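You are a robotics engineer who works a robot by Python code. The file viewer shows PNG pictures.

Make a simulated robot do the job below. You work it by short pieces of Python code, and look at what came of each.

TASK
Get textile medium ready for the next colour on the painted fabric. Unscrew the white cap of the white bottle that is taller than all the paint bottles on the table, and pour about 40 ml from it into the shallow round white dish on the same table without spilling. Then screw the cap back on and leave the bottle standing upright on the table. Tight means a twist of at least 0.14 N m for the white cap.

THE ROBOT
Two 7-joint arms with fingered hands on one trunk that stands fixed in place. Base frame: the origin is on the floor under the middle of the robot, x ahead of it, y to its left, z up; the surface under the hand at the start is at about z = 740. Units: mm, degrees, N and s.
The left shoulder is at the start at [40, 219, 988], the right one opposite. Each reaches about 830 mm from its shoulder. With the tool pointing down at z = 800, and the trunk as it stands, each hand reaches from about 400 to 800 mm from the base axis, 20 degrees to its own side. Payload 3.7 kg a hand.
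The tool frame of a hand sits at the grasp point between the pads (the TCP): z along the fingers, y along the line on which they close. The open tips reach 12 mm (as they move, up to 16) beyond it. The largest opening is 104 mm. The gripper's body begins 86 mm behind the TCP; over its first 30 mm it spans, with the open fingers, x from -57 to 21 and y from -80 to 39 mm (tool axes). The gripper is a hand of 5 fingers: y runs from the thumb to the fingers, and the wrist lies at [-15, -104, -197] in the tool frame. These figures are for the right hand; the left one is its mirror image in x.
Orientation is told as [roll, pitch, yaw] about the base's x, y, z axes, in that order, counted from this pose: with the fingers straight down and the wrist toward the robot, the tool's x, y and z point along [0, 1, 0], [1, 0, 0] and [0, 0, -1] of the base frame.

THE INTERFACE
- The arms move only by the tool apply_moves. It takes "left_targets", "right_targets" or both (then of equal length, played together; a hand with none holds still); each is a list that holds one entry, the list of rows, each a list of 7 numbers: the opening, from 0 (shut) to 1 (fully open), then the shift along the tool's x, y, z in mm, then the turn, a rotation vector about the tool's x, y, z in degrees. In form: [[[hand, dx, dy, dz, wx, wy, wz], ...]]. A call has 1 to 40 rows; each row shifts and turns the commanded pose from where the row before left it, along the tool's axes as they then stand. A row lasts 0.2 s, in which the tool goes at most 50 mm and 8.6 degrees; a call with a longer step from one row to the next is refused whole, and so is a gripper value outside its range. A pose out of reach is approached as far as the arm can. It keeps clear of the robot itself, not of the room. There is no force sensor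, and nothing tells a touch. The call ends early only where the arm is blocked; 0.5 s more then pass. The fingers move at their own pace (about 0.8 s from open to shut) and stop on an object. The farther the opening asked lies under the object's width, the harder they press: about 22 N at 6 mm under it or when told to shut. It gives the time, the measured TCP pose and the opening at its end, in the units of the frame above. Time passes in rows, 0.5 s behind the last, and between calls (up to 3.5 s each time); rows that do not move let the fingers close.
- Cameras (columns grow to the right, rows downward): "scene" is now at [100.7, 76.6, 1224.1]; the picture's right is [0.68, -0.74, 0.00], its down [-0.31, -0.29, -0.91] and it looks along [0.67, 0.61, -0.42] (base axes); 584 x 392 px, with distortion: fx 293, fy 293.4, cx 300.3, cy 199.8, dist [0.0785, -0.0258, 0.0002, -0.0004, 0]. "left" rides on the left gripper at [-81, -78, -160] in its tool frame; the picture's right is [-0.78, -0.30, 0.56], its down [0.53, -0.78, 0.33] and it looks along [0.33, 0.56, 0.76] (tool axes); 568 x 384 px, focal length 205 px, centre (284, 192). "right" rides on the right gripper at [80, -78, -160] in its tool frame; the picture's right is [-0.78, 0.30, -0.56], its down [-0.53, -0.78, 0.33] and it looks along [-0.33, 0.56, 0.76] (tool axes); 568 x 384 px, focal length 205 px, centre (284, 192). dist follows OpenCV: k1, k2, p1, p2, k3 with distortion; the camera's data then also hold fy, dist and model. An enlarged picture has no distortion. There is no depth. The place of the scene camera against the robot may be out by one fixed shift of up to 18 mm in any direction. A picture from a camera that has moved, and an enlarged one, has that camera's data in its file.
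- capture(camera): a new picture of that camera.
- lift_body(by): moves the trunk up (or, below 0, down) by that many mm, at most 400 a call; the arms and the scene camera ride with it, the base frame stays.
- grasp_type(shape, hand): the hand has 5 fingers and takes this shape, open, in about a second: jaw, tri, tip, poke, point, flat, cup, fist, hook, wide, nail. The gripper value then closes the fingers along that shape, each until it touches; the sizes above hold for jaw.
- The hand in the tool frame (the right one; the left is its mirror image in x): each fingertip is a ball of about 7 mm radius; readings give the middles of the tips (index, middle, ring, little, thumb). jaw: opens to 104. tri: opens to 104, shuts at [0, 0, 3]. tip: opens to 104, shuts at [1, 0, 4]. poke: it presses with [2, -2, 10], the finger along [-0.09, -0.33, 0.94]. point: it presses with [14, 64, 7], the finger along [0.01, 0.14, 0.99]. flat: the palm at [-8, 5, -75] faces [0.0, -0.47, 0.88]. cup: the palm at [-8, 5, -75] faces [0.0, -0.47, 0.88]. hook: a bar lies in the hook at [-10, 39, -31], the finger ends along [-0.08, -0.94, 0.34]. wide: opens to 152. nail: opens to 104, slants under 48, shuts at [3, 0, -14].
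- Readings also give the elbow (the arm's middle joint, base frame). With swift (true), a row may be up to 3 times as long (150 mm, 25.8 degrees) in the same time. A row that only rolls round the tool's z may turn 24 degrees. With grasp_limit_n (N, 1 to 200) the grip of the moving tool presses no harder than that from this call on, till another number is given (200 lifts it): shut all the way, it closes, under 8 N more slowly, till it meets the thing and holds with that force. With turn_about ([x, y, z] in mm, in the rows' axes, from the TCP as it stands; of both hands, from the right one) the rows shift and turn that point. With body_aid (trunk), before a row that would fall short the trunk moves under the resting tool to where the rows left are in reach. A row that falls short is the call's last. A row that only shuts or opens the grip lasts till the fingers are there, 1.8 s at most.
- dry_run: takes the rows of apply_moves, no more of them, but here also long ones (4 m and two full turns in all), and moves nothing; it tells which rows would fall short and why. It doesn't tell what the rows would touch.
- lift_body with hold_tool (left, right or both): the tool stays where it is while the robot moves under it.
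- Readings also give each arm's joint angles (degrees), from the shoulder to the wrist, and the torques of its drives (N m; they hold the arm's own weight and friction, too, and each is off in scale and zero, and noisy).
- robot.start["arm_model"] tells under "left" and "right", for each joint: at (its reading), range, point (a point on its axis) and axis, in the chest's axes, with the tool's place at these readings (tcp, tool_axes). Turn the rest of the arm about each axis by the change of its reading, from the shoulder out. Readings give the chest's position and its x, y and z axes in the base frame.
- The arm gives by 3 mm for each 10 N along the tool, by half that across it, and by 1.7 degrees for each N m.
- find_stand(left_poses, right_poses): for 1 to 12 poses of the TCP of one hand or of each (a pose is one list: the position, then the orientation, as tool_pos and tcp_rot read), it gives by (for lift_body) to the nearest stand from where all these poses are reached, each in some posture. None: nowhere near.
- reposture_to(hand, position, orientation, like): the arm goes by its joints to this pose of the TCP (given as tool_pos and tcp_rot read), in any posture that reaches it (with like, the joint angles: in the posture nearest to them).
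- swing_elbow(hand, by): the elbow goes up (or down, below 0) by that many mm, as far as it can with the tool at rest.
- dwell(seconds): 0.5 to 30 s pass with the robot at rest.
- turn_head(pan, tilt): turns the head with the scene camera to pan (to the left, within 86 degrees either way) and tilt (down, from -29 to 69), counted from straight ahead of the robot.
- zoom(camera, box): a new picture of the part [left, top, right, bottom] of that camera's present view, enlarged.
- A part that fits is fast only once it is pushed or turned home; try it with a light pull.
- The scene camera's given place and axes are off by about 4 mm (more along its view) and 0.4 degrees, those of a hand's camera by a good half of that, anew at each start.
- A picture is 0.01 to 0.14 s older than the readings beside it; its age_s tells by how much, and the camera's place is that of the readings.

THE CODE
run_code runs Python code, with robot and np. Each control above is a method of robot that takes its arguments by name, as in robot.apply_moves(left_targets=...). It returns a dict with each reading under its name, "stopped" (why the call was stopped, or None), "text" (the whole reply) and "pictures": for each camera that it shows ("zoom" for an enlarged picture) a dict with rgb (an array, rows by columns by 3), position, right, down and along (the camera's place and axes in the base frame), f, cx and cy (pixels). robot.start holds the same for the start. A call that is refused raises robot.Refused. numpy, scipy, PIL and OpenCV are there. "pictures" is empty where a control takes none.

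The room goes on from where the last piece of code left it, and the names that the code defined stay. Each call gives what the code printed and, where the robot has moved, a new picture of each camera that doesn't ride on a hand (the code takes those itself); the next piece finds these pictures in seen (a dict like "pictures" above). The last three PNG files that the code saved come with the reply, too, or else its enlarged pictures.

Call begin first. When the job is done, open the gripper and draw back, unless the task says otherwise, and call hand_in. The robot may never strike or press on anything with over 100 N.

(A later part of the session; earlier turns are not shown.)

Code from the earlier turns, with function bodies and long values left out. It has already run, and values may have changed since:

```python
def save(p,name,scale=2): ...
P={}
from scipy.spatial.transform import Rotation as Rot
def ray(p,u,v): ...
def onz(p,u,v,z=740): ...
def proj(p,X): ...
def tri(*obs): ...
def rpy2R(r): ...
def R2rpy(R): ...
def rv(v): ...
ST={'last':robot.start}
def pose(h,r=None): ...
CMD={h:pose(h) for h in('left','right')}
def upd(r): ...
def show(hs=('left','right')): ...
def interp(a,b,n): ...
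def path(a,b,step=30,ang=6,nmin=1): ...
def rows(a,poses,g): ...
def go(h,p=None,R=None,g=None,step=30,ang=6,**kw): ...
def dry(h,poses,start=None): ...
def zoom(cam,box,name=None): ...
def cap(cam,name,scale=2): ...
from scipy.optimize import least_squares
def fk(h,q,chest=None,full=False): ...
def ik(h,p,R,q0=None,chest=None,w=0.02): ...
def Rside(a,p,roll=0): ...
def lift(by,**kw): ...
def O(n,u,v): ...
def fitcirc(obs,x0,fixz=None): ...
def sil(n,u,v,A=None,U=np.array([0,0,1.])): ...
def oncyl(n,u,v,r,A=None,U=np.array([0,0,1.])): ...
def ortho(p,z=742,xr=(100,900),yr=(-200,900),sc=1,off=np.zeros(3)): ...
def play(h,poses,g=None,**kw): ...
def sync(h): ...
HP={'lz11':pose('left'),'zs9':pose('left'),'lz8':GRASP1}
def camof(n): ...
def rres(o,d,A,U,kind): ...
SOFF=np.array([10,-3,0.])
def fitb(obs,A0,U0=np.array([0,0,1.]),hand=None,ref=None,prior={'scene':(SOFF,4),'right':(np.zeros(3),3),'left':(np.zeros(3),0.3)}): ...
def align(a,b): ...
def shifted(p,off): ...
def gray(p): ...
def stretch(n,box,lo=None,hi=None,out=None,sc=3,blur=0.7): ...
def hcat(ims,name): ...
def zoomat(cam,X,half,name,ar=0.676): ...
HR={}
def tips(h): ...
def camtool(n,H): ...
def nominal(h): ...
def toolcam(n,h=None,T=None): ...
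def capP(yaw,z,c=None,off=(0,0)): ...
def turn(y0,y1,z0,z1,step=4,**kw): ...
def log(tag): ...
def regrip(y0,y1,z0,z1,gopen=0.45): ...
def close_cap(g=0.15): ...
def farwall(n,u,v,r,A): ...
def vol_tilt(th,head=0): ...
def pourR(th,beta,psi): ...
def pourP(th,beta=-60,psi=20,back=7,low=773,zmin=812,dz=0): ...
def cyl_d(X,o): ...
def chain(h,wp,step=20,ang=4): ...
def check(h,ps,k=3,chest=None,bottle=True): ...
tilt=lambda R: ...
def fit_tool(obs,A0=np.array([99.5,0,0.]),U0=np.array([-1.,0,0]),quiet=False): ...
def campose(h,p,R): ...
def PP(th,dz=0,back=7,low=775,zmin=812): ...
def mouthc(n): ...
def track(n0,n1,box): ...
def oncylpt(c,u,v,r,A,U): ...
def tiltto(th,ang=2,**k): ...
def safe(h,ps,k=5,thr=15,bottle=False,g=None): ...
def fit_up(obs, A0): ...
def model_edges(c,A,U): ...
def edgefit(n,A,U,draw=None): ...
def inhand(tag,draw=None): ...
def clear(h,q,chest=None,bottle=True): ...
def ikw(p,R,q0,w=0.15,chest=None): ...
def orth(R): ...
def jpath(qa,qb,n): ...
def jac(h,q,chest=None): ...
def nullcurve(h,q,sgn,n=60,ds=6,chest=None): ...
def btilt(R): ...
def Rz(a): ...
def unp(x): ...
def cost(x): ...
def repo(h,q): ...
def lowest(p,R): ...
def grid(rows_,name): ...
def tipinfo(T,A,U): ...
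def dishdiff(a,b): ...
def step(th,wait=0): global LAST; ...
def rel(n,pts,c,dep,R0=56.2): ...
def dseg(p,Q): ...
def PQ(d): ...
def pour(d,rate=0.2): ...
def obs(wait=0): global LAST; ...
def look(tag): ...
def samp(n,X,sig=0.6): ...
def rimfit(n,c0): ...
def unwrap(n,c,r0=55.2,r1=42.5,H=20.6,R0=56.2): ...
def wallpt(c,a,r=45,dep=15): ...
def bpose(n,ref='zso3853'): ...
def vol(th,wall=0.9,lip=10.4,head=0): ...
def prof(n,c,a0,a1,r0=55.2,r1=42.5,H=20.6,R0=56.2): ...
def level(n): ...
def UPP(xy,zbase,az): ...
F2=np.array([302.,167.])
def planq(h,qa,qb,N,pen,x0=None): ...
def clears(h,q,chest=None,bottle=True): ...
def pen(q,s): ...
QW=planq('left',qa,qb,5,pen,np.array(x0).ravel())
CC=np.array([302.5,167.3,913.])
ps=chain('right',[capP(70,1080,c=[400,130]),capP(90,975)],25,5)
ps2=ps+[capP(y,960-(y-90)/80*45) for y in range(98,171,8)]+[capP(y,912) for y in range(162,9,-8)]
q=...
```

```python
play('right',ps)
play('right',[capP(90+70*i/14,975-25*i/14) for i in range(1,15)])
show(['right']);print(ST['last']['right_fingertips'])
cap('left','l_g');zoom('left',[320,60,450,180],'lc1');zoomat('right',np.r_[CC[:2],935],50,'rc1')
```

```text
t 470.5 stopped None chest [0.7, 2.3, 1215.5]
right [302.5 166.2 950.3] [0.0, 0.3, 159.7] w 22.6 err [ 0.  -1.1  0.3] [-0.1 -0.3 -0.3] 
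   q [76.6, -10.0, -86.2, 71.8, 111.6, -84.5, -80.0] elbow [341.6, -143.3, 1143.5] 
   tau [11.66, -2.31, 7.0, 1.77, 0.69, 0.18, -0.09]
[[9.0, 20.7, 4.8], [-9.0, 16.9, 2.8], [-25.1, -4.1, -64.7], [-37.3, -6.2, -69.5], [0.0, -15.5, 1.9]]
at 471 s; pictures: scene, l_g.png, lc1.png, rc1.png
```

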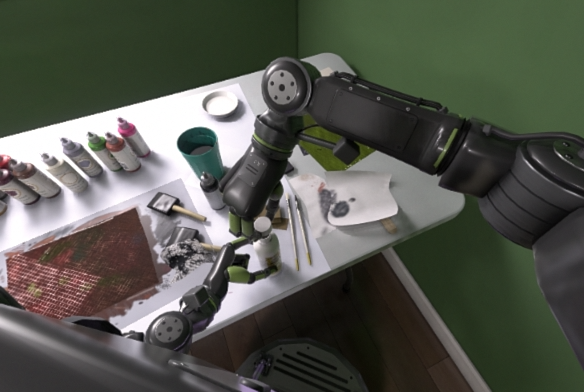

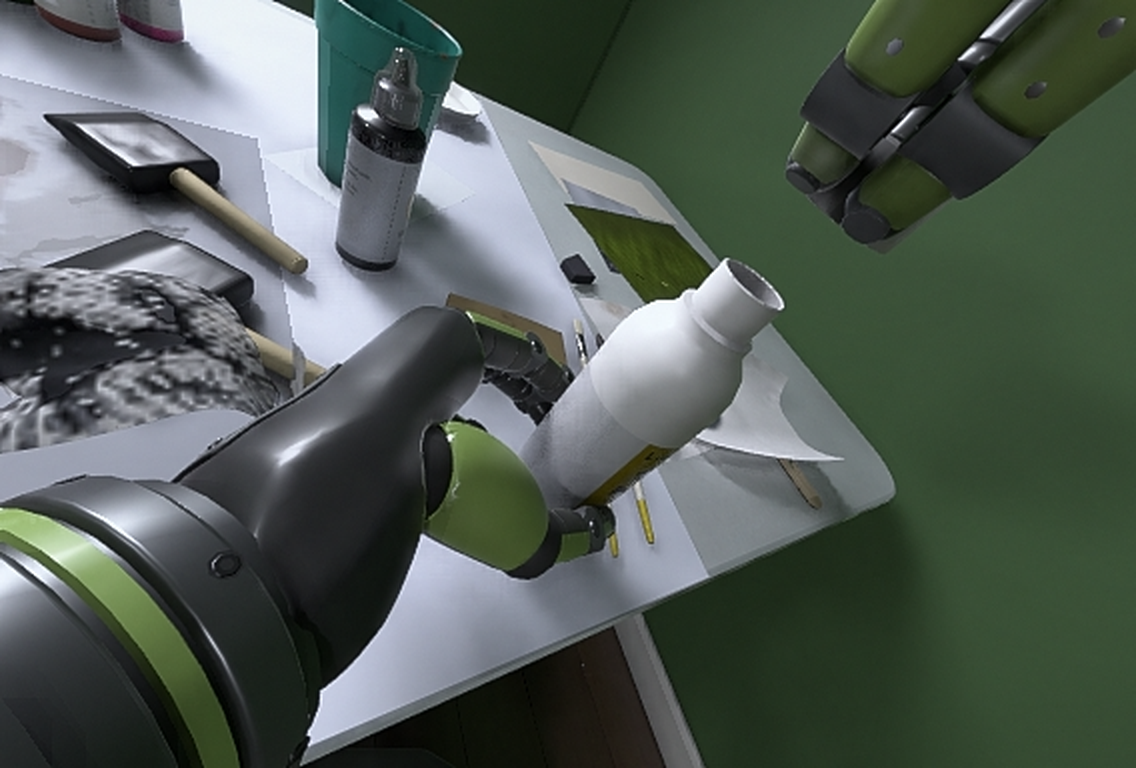

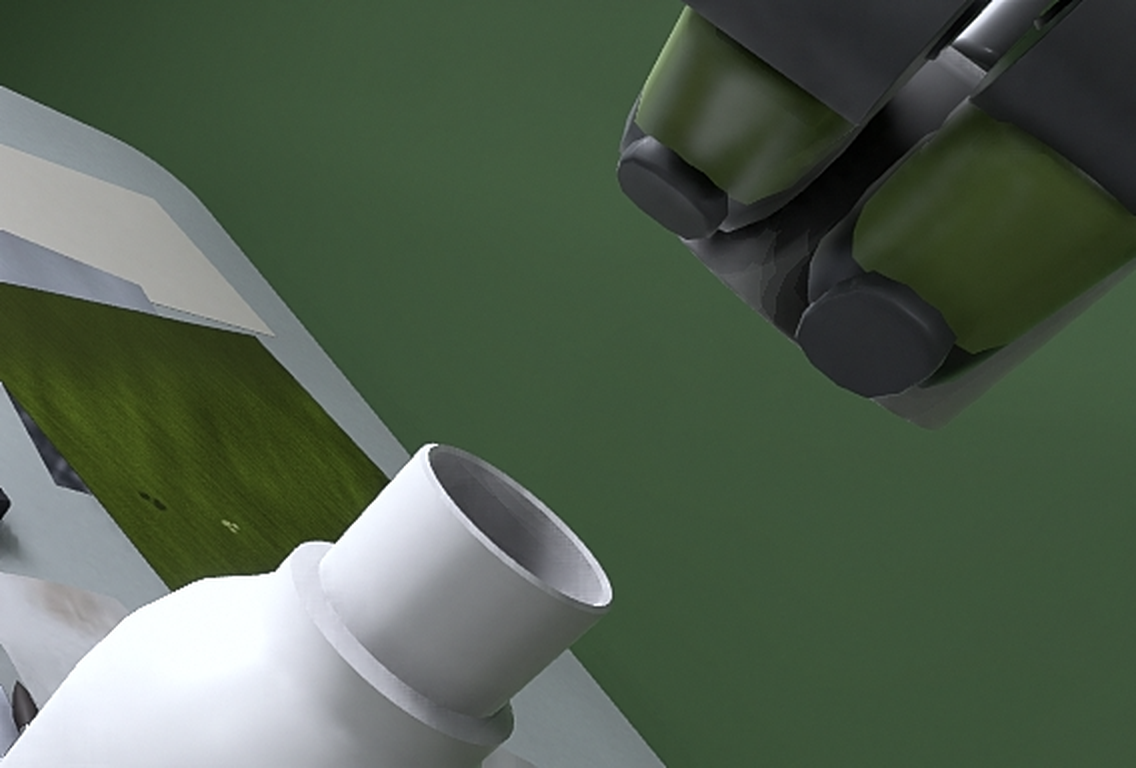

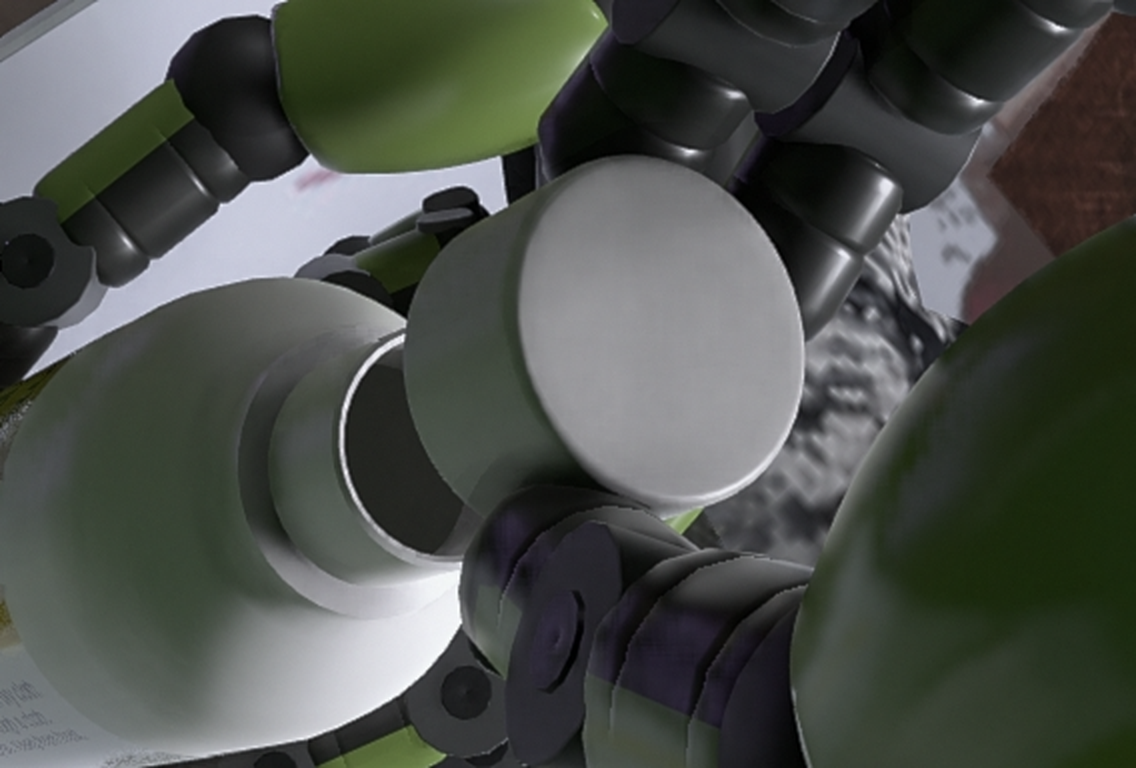

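```python
def yawto(y1,z1,step=5,**kw):
    y0=R2rpy(CMD['right'][1])[2];z0=CMD['right'][0][2];n=max(2,int(np.ceil(abs(y1-y0)/step)))
    return play('right',[capP(y0+(y1-y0)*i/n,z0+(z1-z0)*i/n) for i in range(1,n+1)],**kw)
def snap(cam,box,name):
    z=zoom(cam,box,name);HP[name]=pose('left');HR[name]=pose('right');return z
LB=[335,85,440,175]
yawto(75,938);snap('left',LB,'lc2');zoomat('right',np.r_[CC[:2],925],42,'rc2');zoomat('scene',np.r_[CC[:2]-[11,-3.5],925],22,'sc2')
show(['right']);print(ST['last']['right_fingertips'])
```

```text
t 474.5 stopped None chest [0.5, 2.5, 1214.4]
right [302.5 166.1 937.7] [-0.3, 0.1, 74.8] w 22.6 err [ 0.  -1.2 -0.3] [-0.2 -0.3 -0.2] 
   q [77.1, 5.0, -94.2, 110.3, 54.5, -58.7, 37.2] elbow [351.1, -223.6, 1140.5] 
   tau [11.33, -2.33, 7.56, 1.57, -0.23, 0.58, -0.17]
[[9.0, 20.7, 4.8], [-9.0, 16.9, 2.8], [-25.1, -4.1, -64.7], [-37.3, -6.2, -69.5], [0.0, -15.5, 1.9]]
at 474 s; pictures: scene, lc2.png, rc2.png, sc2.png
```

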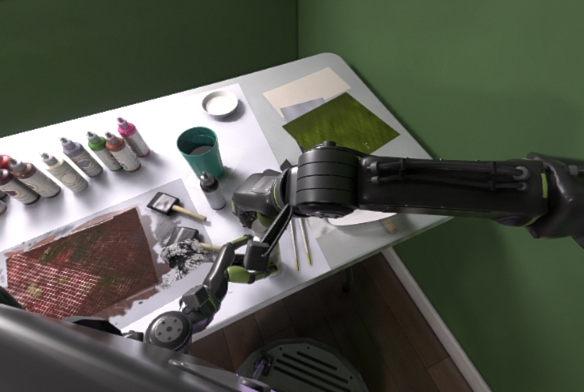

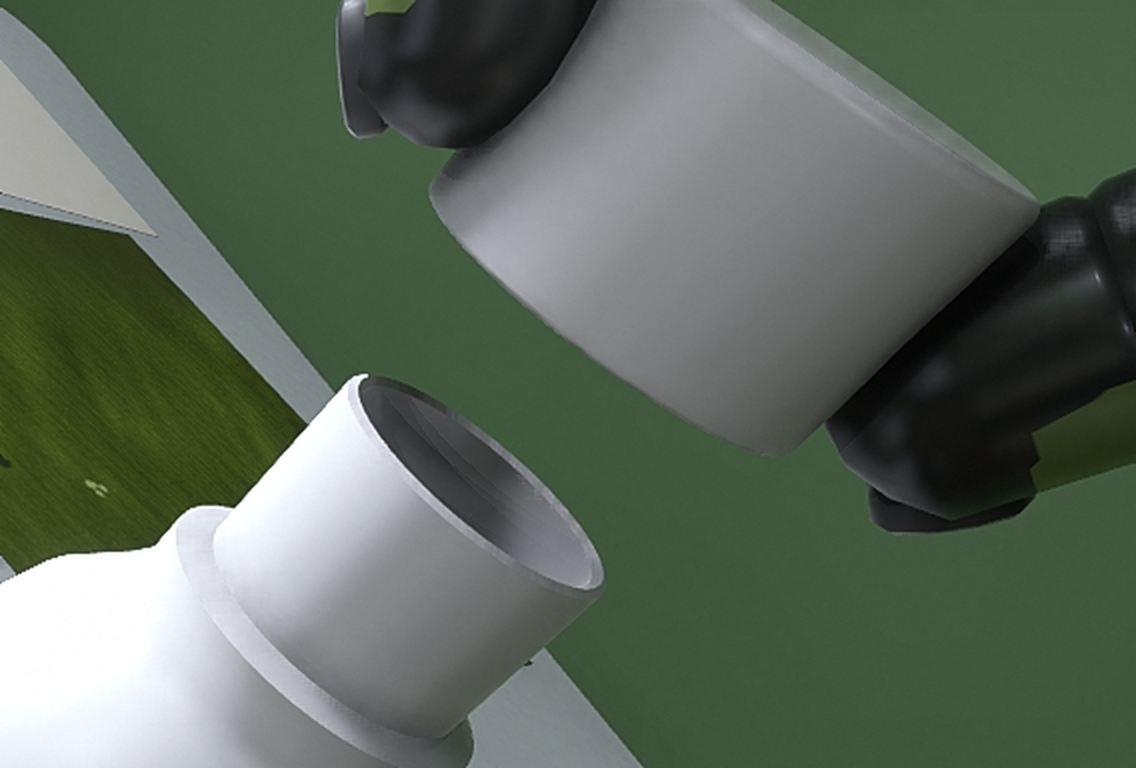

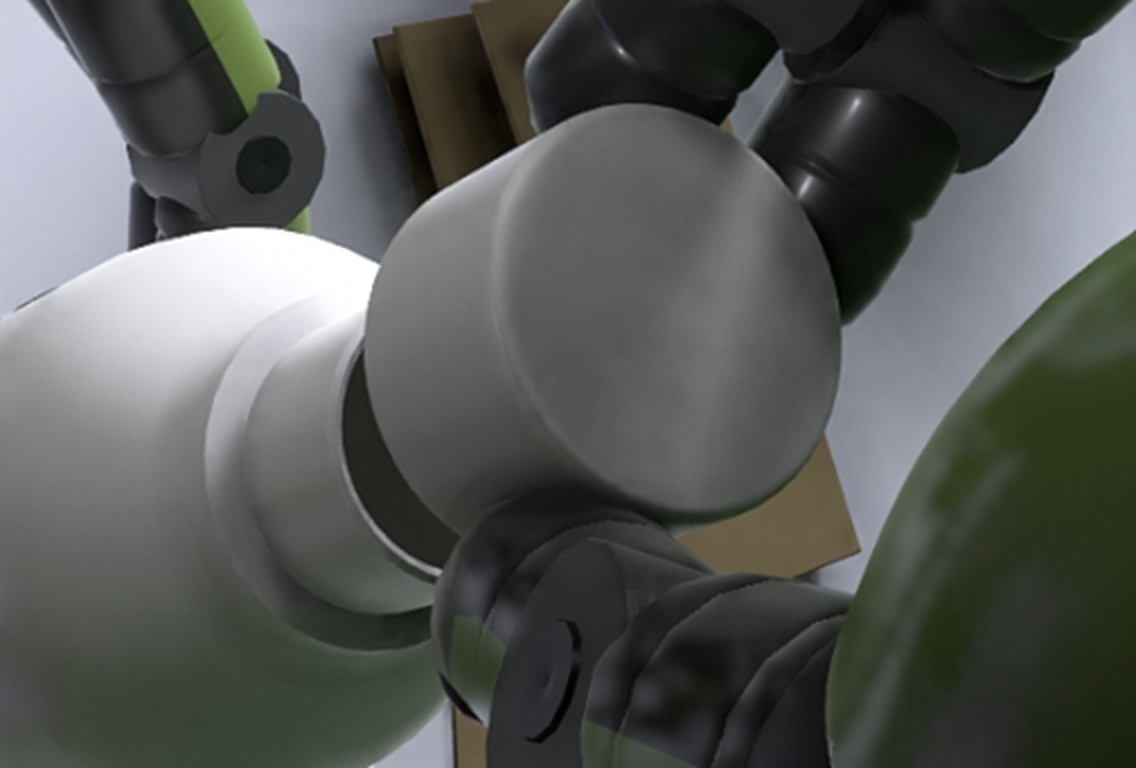

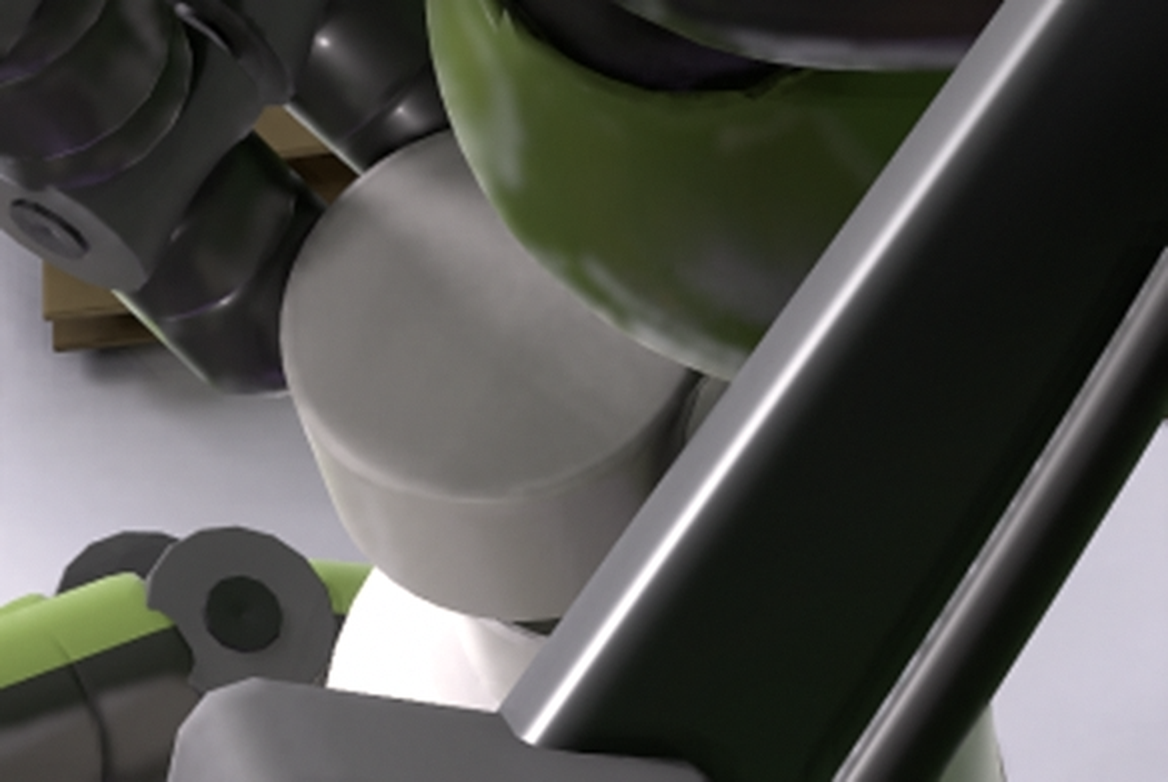

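```python
def feat_res(o,d,C,U,k):
    if k[0]=='s':
        n=np.cross(d,U);n/=np.linalg.norm(n);return abs((o-C)@n)-k[1]
    c=C+U*k[1];e1=np.cross(U,[0.2,1,0.1]);e1/=np.linalg.norm(e1);e2=np.cross(U,e1)
    a=np.radians(np.arange(0,360,1.));X=c+k[2]*(np.cos(a)[:,None]*e1+np.sin(a)[:,None]*e2)-o
    W=X-(X@d)[:,None]*d;i=(W*W).sum(1).argmin();t=W[(i+1)%360]-W[i-1];t/=np.linalg.norm(t);nn=np.cross(d,t)
    out=W[i]-W.mean(0);nn*=np.sign(nn@out) or 1
    return -W[i]@nn
def fit2(obsC,obsN,C0,N0,tiltprior=0.7,RC=14.25,quiet=False):
    names=sorted({o[0] for o in obsC+obsN});L=[]
    for w,ob in(('c',obsC),('n',obsN)):
        for n,k,pts in ob:
            for u,v in pts:L.append((w,n,k)+tuple(ray(P[n],u/2,v/2)))
    cams=sorted({camof(n) for n in names})
    def ax(a,b):
        U=np.array([np.radians(a),np.radians(b),1]);return U/np.linalg.norm(U)
    def f(x):
        r=[];Rm={c:Rot.from_rotvec(x[13+6*i:16+6*i],degrees=True).as_matrix() for i,c in enumerate(cams)};T={c:x[10+6*i:13+6*i] for i,c in enumerate(cams)}
        for w,n,k,o,d in L:
            c=camof(n);r.append(feat_res(o+T[c],Rm[c]@d,x[:3] if w=='c' else x[5:8],ax(*x[3:5]) if w=='c' else ax(*x[8:10]),k)/0.12)
        r+=list(x[8:10]/tiltprior)
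        for i,c in enumerate(cams):r+=list((x[10+6*i:13+6*i]-(SOFF if c=='scene' else 0))/(4 if c=='scene' else 2.))+list(x[13+6*i:16+6*i]/0.35)
        return np.array(r)
    s=least_squares(f,np.r_[C0,0,0,N0,0,0,np.zeros(6*len(cams))],loss='soft_l1',diff_step=None,x_scale=1.0,max_nfev=40);x=s.x
    if not quiet:print('res',(s.fun[:len(L)]*0.12).round(1))
    print('cap bottom',x[:3].round(2),'tilt',x[3:5].round(2),'| mouth',x[5:8].round(2),'tilt',x[8:10].round(2),'| rel',(x[:3]-x[5:8]).round(2),(x[3:5]-x[8:10]).round(2),{c:x[10+6*i:16+6*i].round(1) for i,c in enumerate(cams)})
    return x[:3],ax(*x[3:5]),x[5:8],ax(*x[8:10])
MT=('c',0,11.5);NB=('c',-14.8,11.5);CO=('c',-15.0,14.2);NS=('s',11.5)
CB=('c',0.25,14.05);CT=('c',17.1,13.95);CS=('s',14.25)
oN=[('lc2',MT,[(366,374),(400,384),(440,405),(480,432),(520,463),(560,502),(590,542),(604,574),(349,390),(352,412),(375,448),(410,485),(450,520),(500,556),(550,585),(585,598)]),
('lc2',NS,[(340,390),(290,447),(240,502),(590,604),(540,650),(480,707)]),('lc2',NB,[(214,545),(222,578),(250,620),(300,670),(350,705),(400,730),(440,738)]),
('rc2',MT,[(358,340),(340,375),(333,420),(340,470),(365,522),(400,560),(435,583)]),('rc2',NB,[(300,342),(262,385),(245,440),(252,510),(285,572),(330,604),(380,613)]),('rc2',CO,[(290,305),(240,348),(212,405),(206,470),(225,550),(270,610),(330,643),(390,650)])]
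oC=[('lc2',CB,[(429,195),(440,222),(480,266),(540,318),(600,366),(680,417),(740,447),(770,457)]),('lc2',CS,[(800,445),(850,397),(920,330),(1000,253),(1030,222),(440,170),(458,150)]),('lc2',CT,[(780,5),(850,52),(920,104),(990,158),(1035,198)]),
('rc2',CT,[(640,103),(700,117),(760,158),(810,220),(836,290),(841,350),(830,420),(795,478),(750,510),(700,523),(540,150),(510,205),(498,280),(505,350),(535,418),(580,468)]),('rc2',CB,[(420,205),(390,245),(370,295),(365,350),(378,415),(410,480),(455,533)]),('rc2',CS,[(450,186),(490,164),(530,141)])]
Cc,Uc,Mn,Un=fit2(oC,oN,[302.5,167,928],[302.5,167,913])
for cam in('lc2','rc2'):
    fit2([o for o in oC if o[0]==cam],[o for o in oN if o[0]==cam],Cc,Mn,quiet=True)
p,R=pose('right');print('cap in tool',R.T@(Cc-p),R.T@Uc*57.3)
```

```text
res [ 0.1  0.1 -0.  -0.1  0.   0.1  0.1  0.3 -0.  -0.   0.   0.  -0.1  0.1 -0.   0.2  0.2  0.1  0.   0.   0.1  0.  -0.1  0.  -0.  -0.1  0.   0.   0.1  0.2 -0.  -0.2 -0.2 -0.   0.  -0.1  0.2  0.1  0.1
  0.1 -0.  -0.1  0.2 -0.1 -0.1  0.   0.  -0.1 -0.1 -0.1 -0.  -0.  -0.1 -0.1 -0.1  0.1  0.1  0.1  0.  -0.   0.1  0.2  0.   0.1  0.2  0.1  0.1  0.2 -0.3 -0.4 -0.5 -0.5 -0.6 -0.5 -0.  -0.   0.2  0.1
  0.  -0.2 -0.3 -0.1 -0.3 -0.2 -0.2 -0.2 -0.  -0.  -0.1 -0.1  0.1  0.2  0.2  0.2  0.1 -0.   0. ]
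cap bottom [299.6 168.2 927.8] tilt [-0.6  2.8] | mouth [302.3 165.9 914.1] tilt [0.6 0.2] | rel [-2.7  2.2 13.7] [-1.2  2.6] {'left': array([ 1.8, -1.9,  2.3,  0.7,  0.6, -0. ]), 'right': array([-1.8,  1.9, -2.3, -0.3, -1.1,  0.1])}
cap bottom [297.7 170.1 927.2] tilt [-1.5  3.3] | mouth [302.3 167.1 913.2] tilt [-0.1  0.7] | rel [-4.6  3.  14. ] [-1.4  2.6] {'left': array([ 0. ,  0. , -0. ,  0.1,  0. ,  0. ])}
cap bottom [298.1 167.1 929.1] tilt [1.1 2.5] | mouth [300.9 165.2 915.3] tilt [0.9 0.4] | rel [-2.7  1.9 13.8] [0.2 2.1] {'right': array([-0. ,  0. ,  0. ,  0.1, -0.1, -0. ])}
cap in tool [3.4 1.2 9.9] [  1.    2.4 -57.2]
at 474 s; pictures: none, as the robot has not moved
```

```python
p,R=pose('right')
CT_=np.array([3.8,1.8,9.7]);ut=np.array([R.T@(Uc+np.array([0,0,1.])-Un*0.5-np.array([0,0,.5]))][0]);ut/=np.linalg.norm(ut);print(ut*57.3)
Qc=align(ut,np.array([0,0,-1.]))
MR=p+R@CT_-(Cc-Mn);print('mouth in right-arm frame',MR)
def capQ(yaw,dz,off=(0,0)):
    R=rpy2R([0,0,yaw])@Qc;return MR+np.r_[off,dz]-R@CT_,R
print(capQ(75,4)[0],R2rpy(capQ(75,4)[1]),capQ(75,4)[1]@ut)
play('right',chain('right',[capQ(75,18),capQ(75,4)],3,1))
show(['right']);snap('left',LB,'lc3');zoomat('right',np.r_[CC[:2],920],42,'rc3')
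```

```text
[  1.3   2.2 -57.2]
mouth in right-arm frame [302.1 166.6 914.3]
[305.4 163.4 927.9] [ 1.3 -2.2 75. ] [-0.  0.  1.]
t 476.5 stopped None chest [0.8, 1.0, 1213.5]
right [307.1 162.2 928. ] [0.8, -2.2, 74.8] w 22.6 err [ 1.7 -1.2  0.1] [-0.2 -0.4 -0.2] 
   q [75.8, 7.5, -95.3, 110.8, 52.7, -54.8, 36.9] elbow [344.6, -241.5, 1134.5] 
   tau [10.39, -1.59, 7.59, 1.55, -0.24, 0.72, -0.15]
at 476 s; pictures: scene, lc3.png, rc3.png
```

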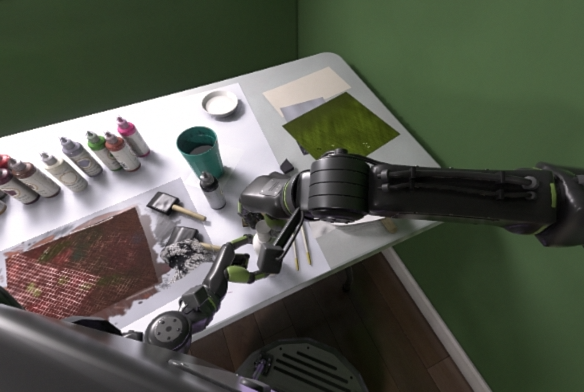

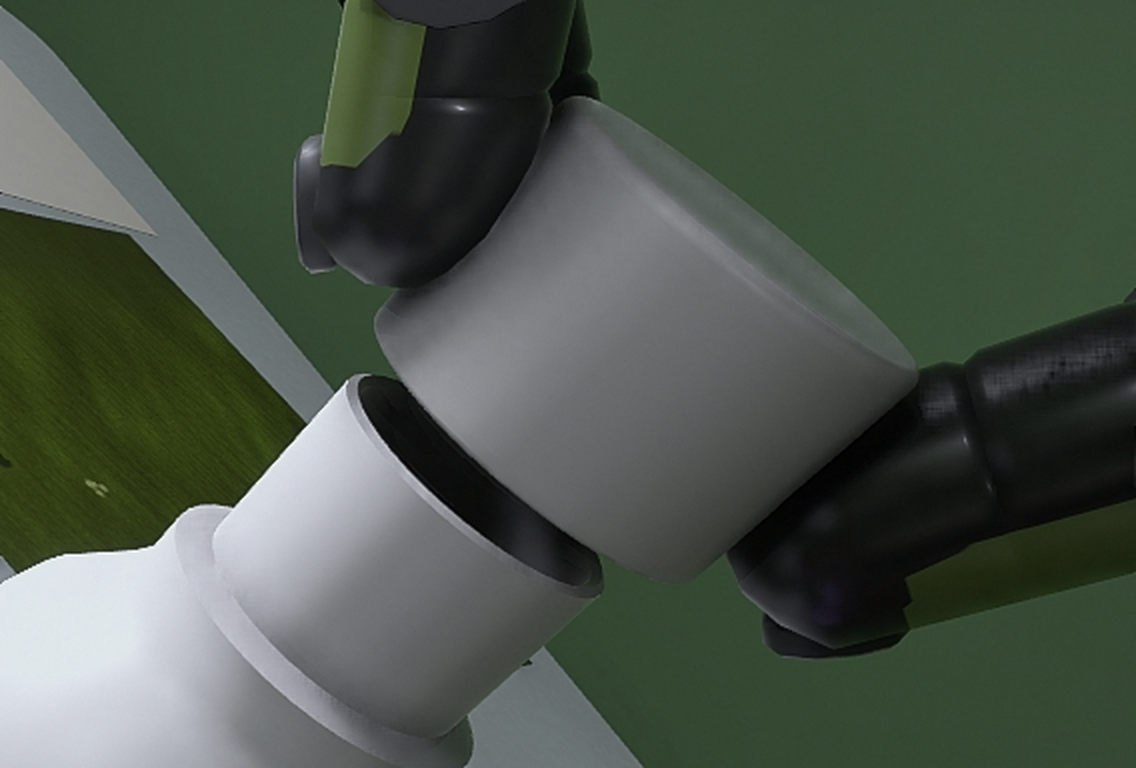

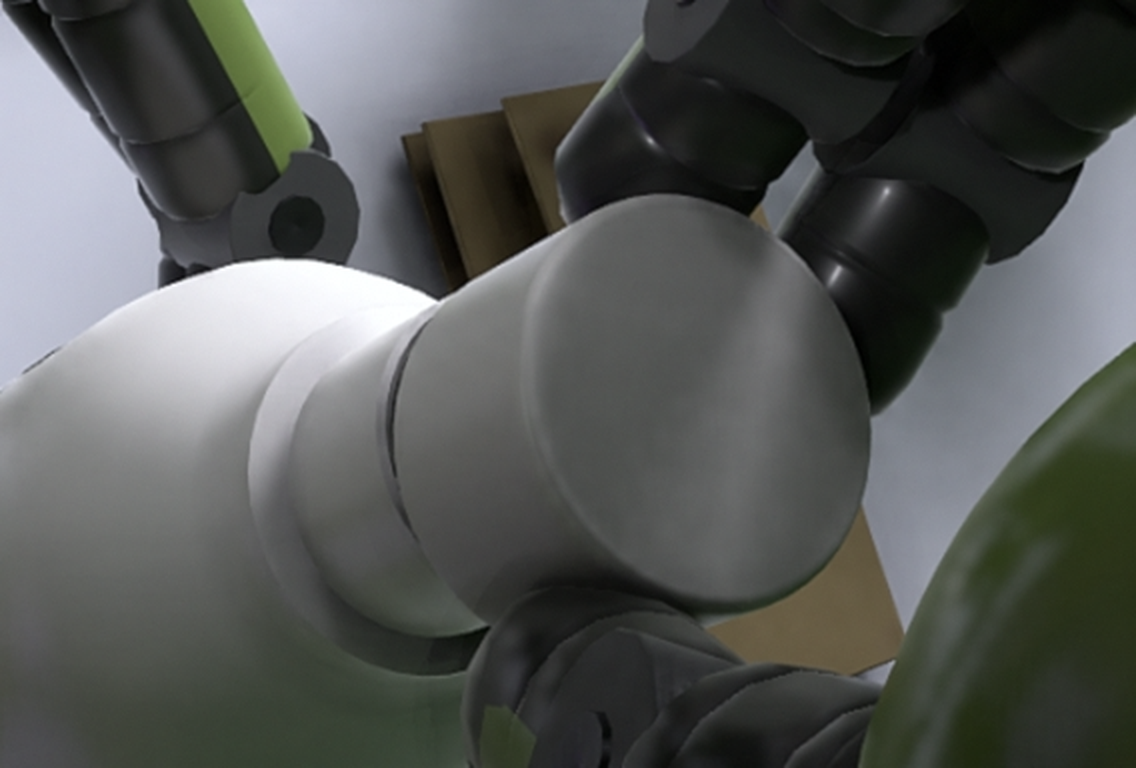

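```python
CT=('c',16.8,13.85)
oN=[o for o in oN if o[0]=='lc2']+[('rc3',MT,[(410,328),(385,365),(376,410),(382,460)]),('rc3',NB,[(330,368),(302,405),(289,460),(296,525),(325,585),(375,625),(430,637),(475,631)]),('rc3',CO,[(320,332),(280,370),(255,425),(249,480),(265,555),(305,625),(365,666),(430,675)]),('rc3',NS,[(370,343),(420,315)])]
oC=[('lc3',CB,[(374,325),(385,355),(420,402),(470,455),(530,508),(590,548),(640,574),(675,582)]),('lc3',CS,[(705,570),(760,518),(830,452),(900,390),(385,305),(397,292)]),('lc3',CT,[(600,98),(660,138),(730,192),(800,250),(860,305),(910,355)]),
('rc3',CT,[(670,193),(730,207),(790,248),(838,310),(866,380),(871,440),(860,510),(825,568),(780,600),(730,614),(570,240),(540,295),(528,370),(535,440),(565,508),(610,558)]),('rc3',CB,[(445,298),(420,335),(400,385),(395,440),(408,505),(440,570),(485,623)]),('rc3',CS,[(480,275),(520,253),(560,231)])]
Cc,Uc,Mn,Un=fit2(oC,oN,[303.5,166,918],[302.5,167,913])
for a in(('lc2','lc3'),('rc3',)):
    fit2([o for o in oC if o[0] in a],[o for o in oN if o[0] in a],Cc,Mn,quiet=True)
```

```text
res [ 0.1  0.  -0.   0.1  0.2  0.2  0.3  0.3  0.1 -0.  -0.2 -0.2 -0.  -0.1  0.8  0.5  0.2  0.1 -0.   0.2  0.2  0.1 -0.  -0.1 -0.  -0.1  0.   0.1  0.1  0.3 -0.1 -0.3 -0.3 -0.1 -0.  -0.1  0.4  0.1  0.2
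  0.1 -0.  -0.1  0.2  0.  -0.  -0.1 -0.  -0.1 -0.2 -0.1 -0.  -0.  -0.1 -0.1 -0.1  0.1  0.1  0.  -0.  -0.1 -0.1  0.1  0.1  0.1  0.2  0.1  0.1  0.2 -0.3 -0.4 -0.5 -0.5 -0.6 -0.6 -0.   0.2  0.5  0.4
  0.1 -0.1 -0.1 -0.3 -0.3 -0.1 -0.1 -0.3 -0.1 -0.2 -0.   0.   0.1  0.   0.3  0.1 -0.2 -0.1 -0. ]
cap bottom [303.7 163.8 918. ] tilt [-0.2  0.9] | mouth [301.9 165.3 914.1] tilt [0.2 0. ] | rel [ 1.8 -1.5  4. ] [-0.4  0.9] {'left': array([ 1.5, -2.3,  2.1,  0.6,  0.6, -0.1]), 'right': array([-1.5,  2.3, -2.1, -0.4, -0.6,  0.2])}
cap bottom [302.3 166.3 917.7] tilt [-1.6  0.8] | mouth [302.3 167.1 913.2] tilt [-0.1  0.7] | rel [ 0.  -0.8  4.5] [-1.6  0.2] {'left': array([ 0. ,  0. , -0. ,  0.1,  0. ,  0. ])}
cap bottom [303.1 162.3 919.9] tilt [1.7 0.3] | mouth [302.5 164.8 913.3] tilt [-0.1  0.1] | rel [ 0.6 -2.5  6.6] [1.8 0.2] {'right': array([-0.,  0.,  0.,  0.,  0.,  0.])}
at 476 s; pictures: none, as the robot has not moved
```

```python
REL3=np.array([2.0,-1.5,4.0]);C3=Cc.copy();M3=Mn.copy()
pr_=robot.capture(camera='right')['pictures']['right'];u,v=proj(pr_,np.r_[CC[:2],920]);RB=[u-42,v-42*.676,u+42,v+42*.676];print(RB)
snap('right',RB,'rc3b');print(track('rc3','rc3b',[520,180,890,500]))
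def relnow(tag):
    snap('left',LB,'lc'+tag);snap('right',RB,'rc'+tag)
    sl,ql=track('lc3','lc'+tag,[540,80,930,420]);sn,qn_=track('lc3','lc'+tag,[150,490,300,700]);sr,qr=track('rc3b','rc'+tag,[235,330,345,650]);sc,qc=track('rc3b','rc'+tag,[520,180,890,500])
    def J(n,X):return np.array([(proj(P[n],X+e)-proj(P[n],X))*2 for e in np.eye(3)]).T
    A=np.vstack([J('lc3',C3+[0,0,15]),-J('rc3b',M3-[0,0,15])]);b=np.r_[sl-sn,sr-sc]
    d=np.linalg.lstsq(A,b,rcond=None)[0];print(tag,'rel',(REL3+d).round(2),'res',(A@d-b).round(1),'q',ql,qn_,qr,qc,'neck shift',sn,'cap in hand',sc,'cmd err',pose('right')[0]-CMD['right'][0]);return REL3+d
OFFC=np.array([-1.2,0.9])
play('right',chain('right',[capQ(75,6,OFFC),capQ(75,1.8,OFFC)],1.5,1));rel_=relnow('4')
```

```text
[np.float64(229.45750691734503), np.float64(197.2396478375637), np.float64(313.45750691734503), np.float64(254.0236478375637)]
(array([-0., -0.], dtype=float32), 1.0)
4 rel [ 0.4 -0.9  1.7] res [-0.2 -0.4  0.2 -0.4] q 0.99 0.99 1.0 0.99 neck shift [1.  0.7] cap in hand [ 0.3 -0. ] cmd err [ 0.9 -1.5 -0.5]
at 478 s; pictures: scene, rc3b.png, lc4.png, rc4.png
```

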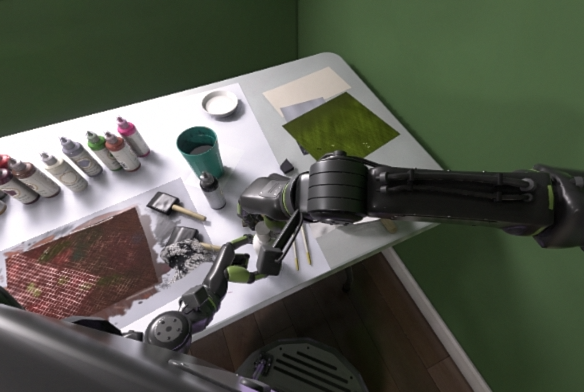

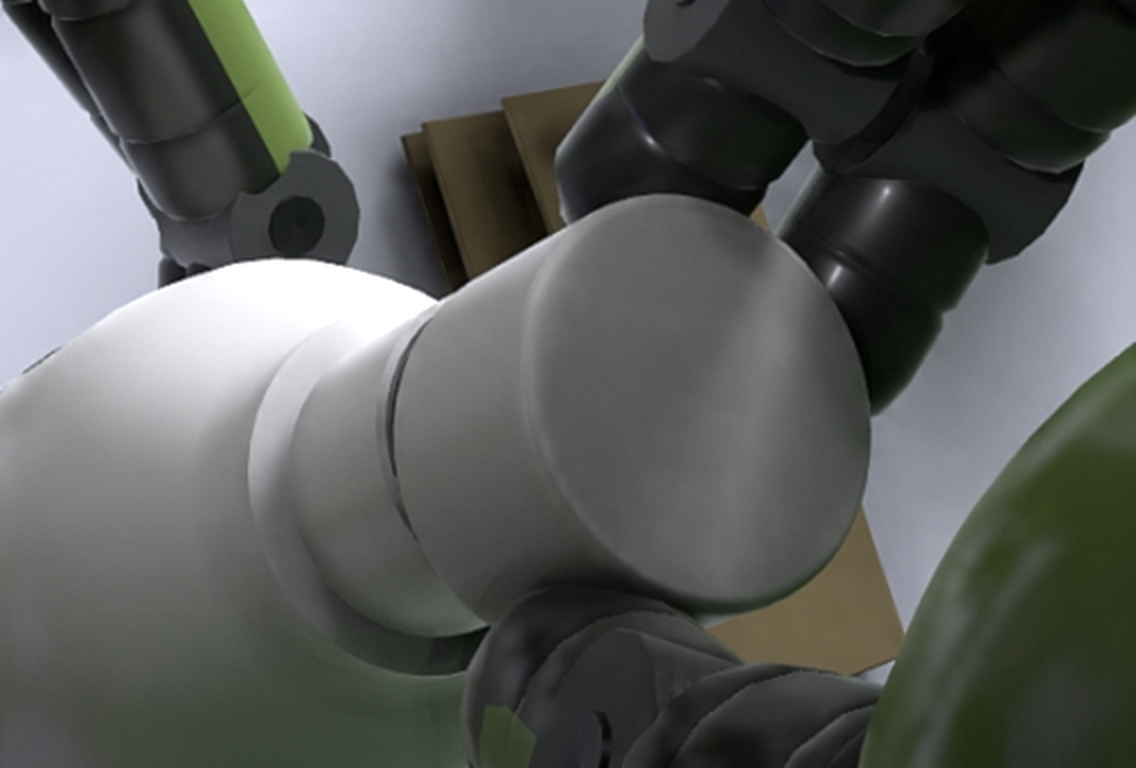

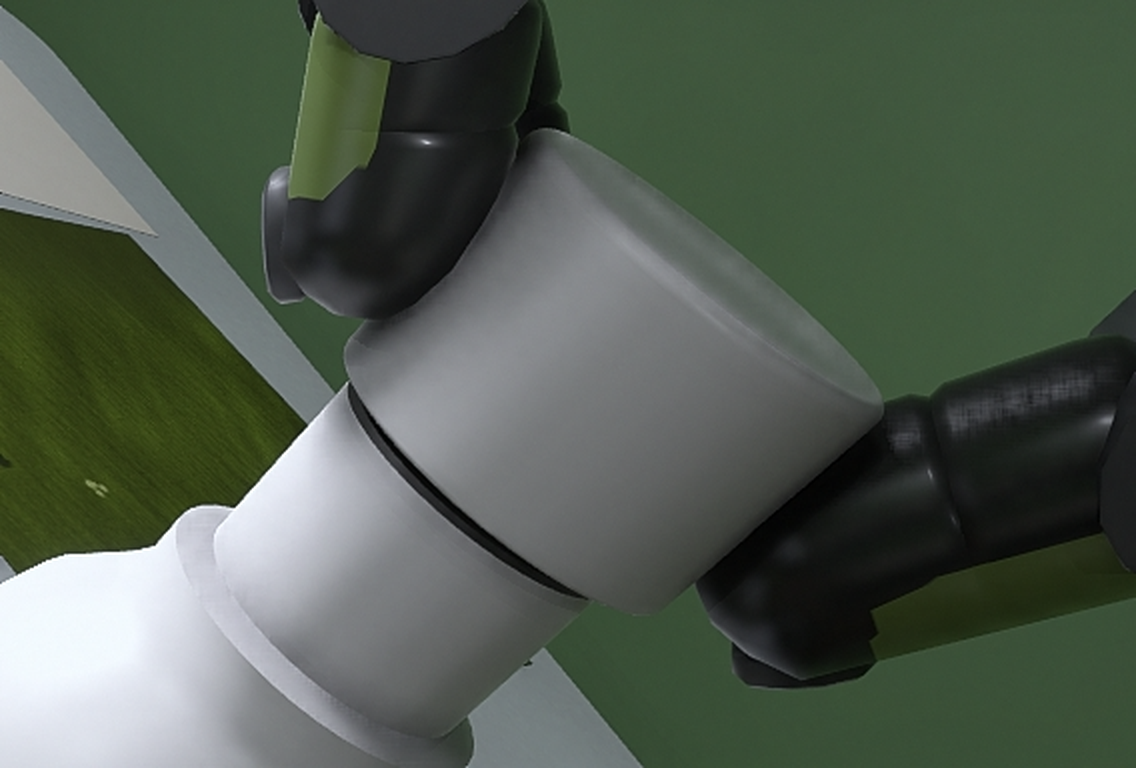

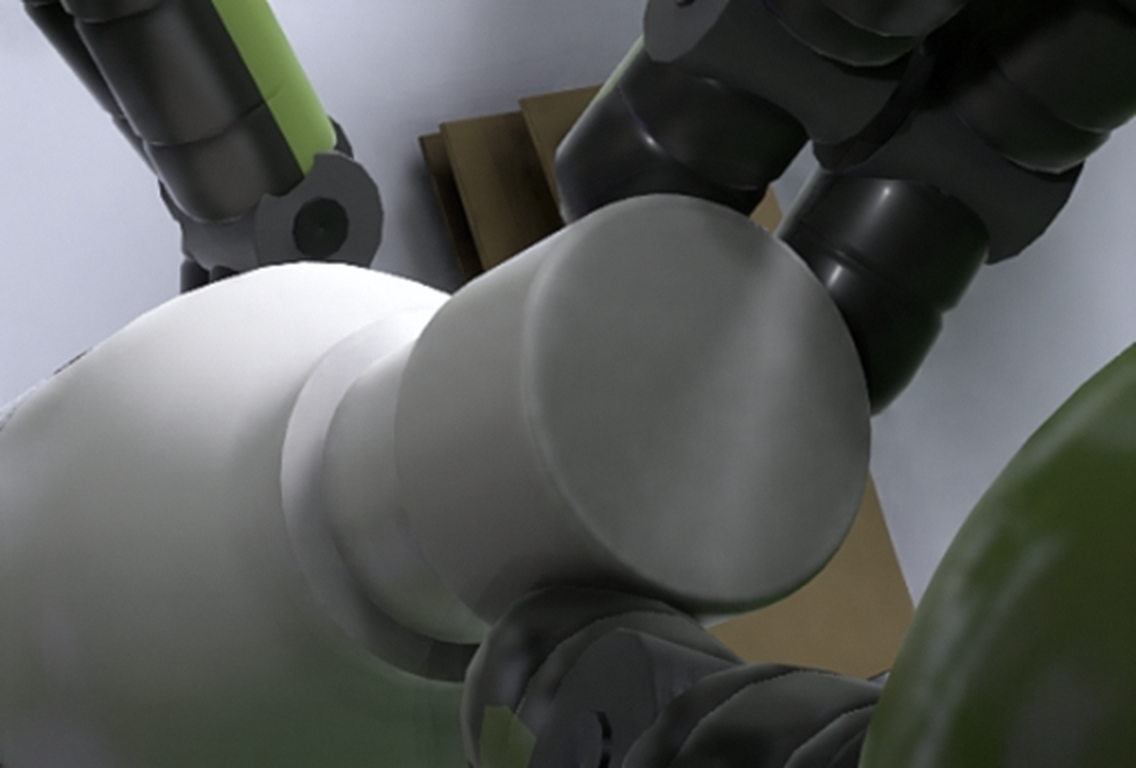

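```python
OFFC=OFFC+np.array([-0.4,0.9])
play('right',chain('right',[capQ(75,1.8,OFFC),capQ(75,-1,OFFC)],1,1));rel_=relnow('5');log('5')
if rel_[2]<0.2:
    OFFC=OFFC-0.7*rel_[:2]
    play('right',chain('right',[capQ(75,-4,OFFC)],1,1));rel_=relnow('6');log('6')
```

```text
5 rel [ 0.7  0.2 -1.2] res [-0.8 -1.9  1.3 -2. ] q 0.98 0.98 1.0 0.98 neck shift [1.8 4.2] cap in hand [ 0.3 -0. ] cmd err [-0.4 -1.7 -0.9]
5 [303.4, 163.5, 922.0] [0.7, -2.1, 74.9] 22.6 tauR [1.73, -0.39, 0.71, -0.1] tauL [5.7, -0.49, 0.2, -0.18] 35.5 [-65.0, 1.3, 40.4]
6 rel [-0.1  0.2 -3.3] res [-0.8 -1.8  1.2 -1.8] q 0.96 0.93 0.99 0.97 neck shift [-0.4  5.2] cap in hand [ 0.2 -0.2] cmd err [ 0.6 -0.8  1.5]
6 [303.9, 164.3, 921.4] [0.7, -2.1, 74.9] 22.6 tauR [1.58, -0.35, 0.69, -0.15] tauL [5.82, -0.47, 0.24, -0.12] 35.5 [-65.0, 1.3, 40.4]
at 480 s; pictures: scene, rc5.png, lc6.png, rc6.png
```

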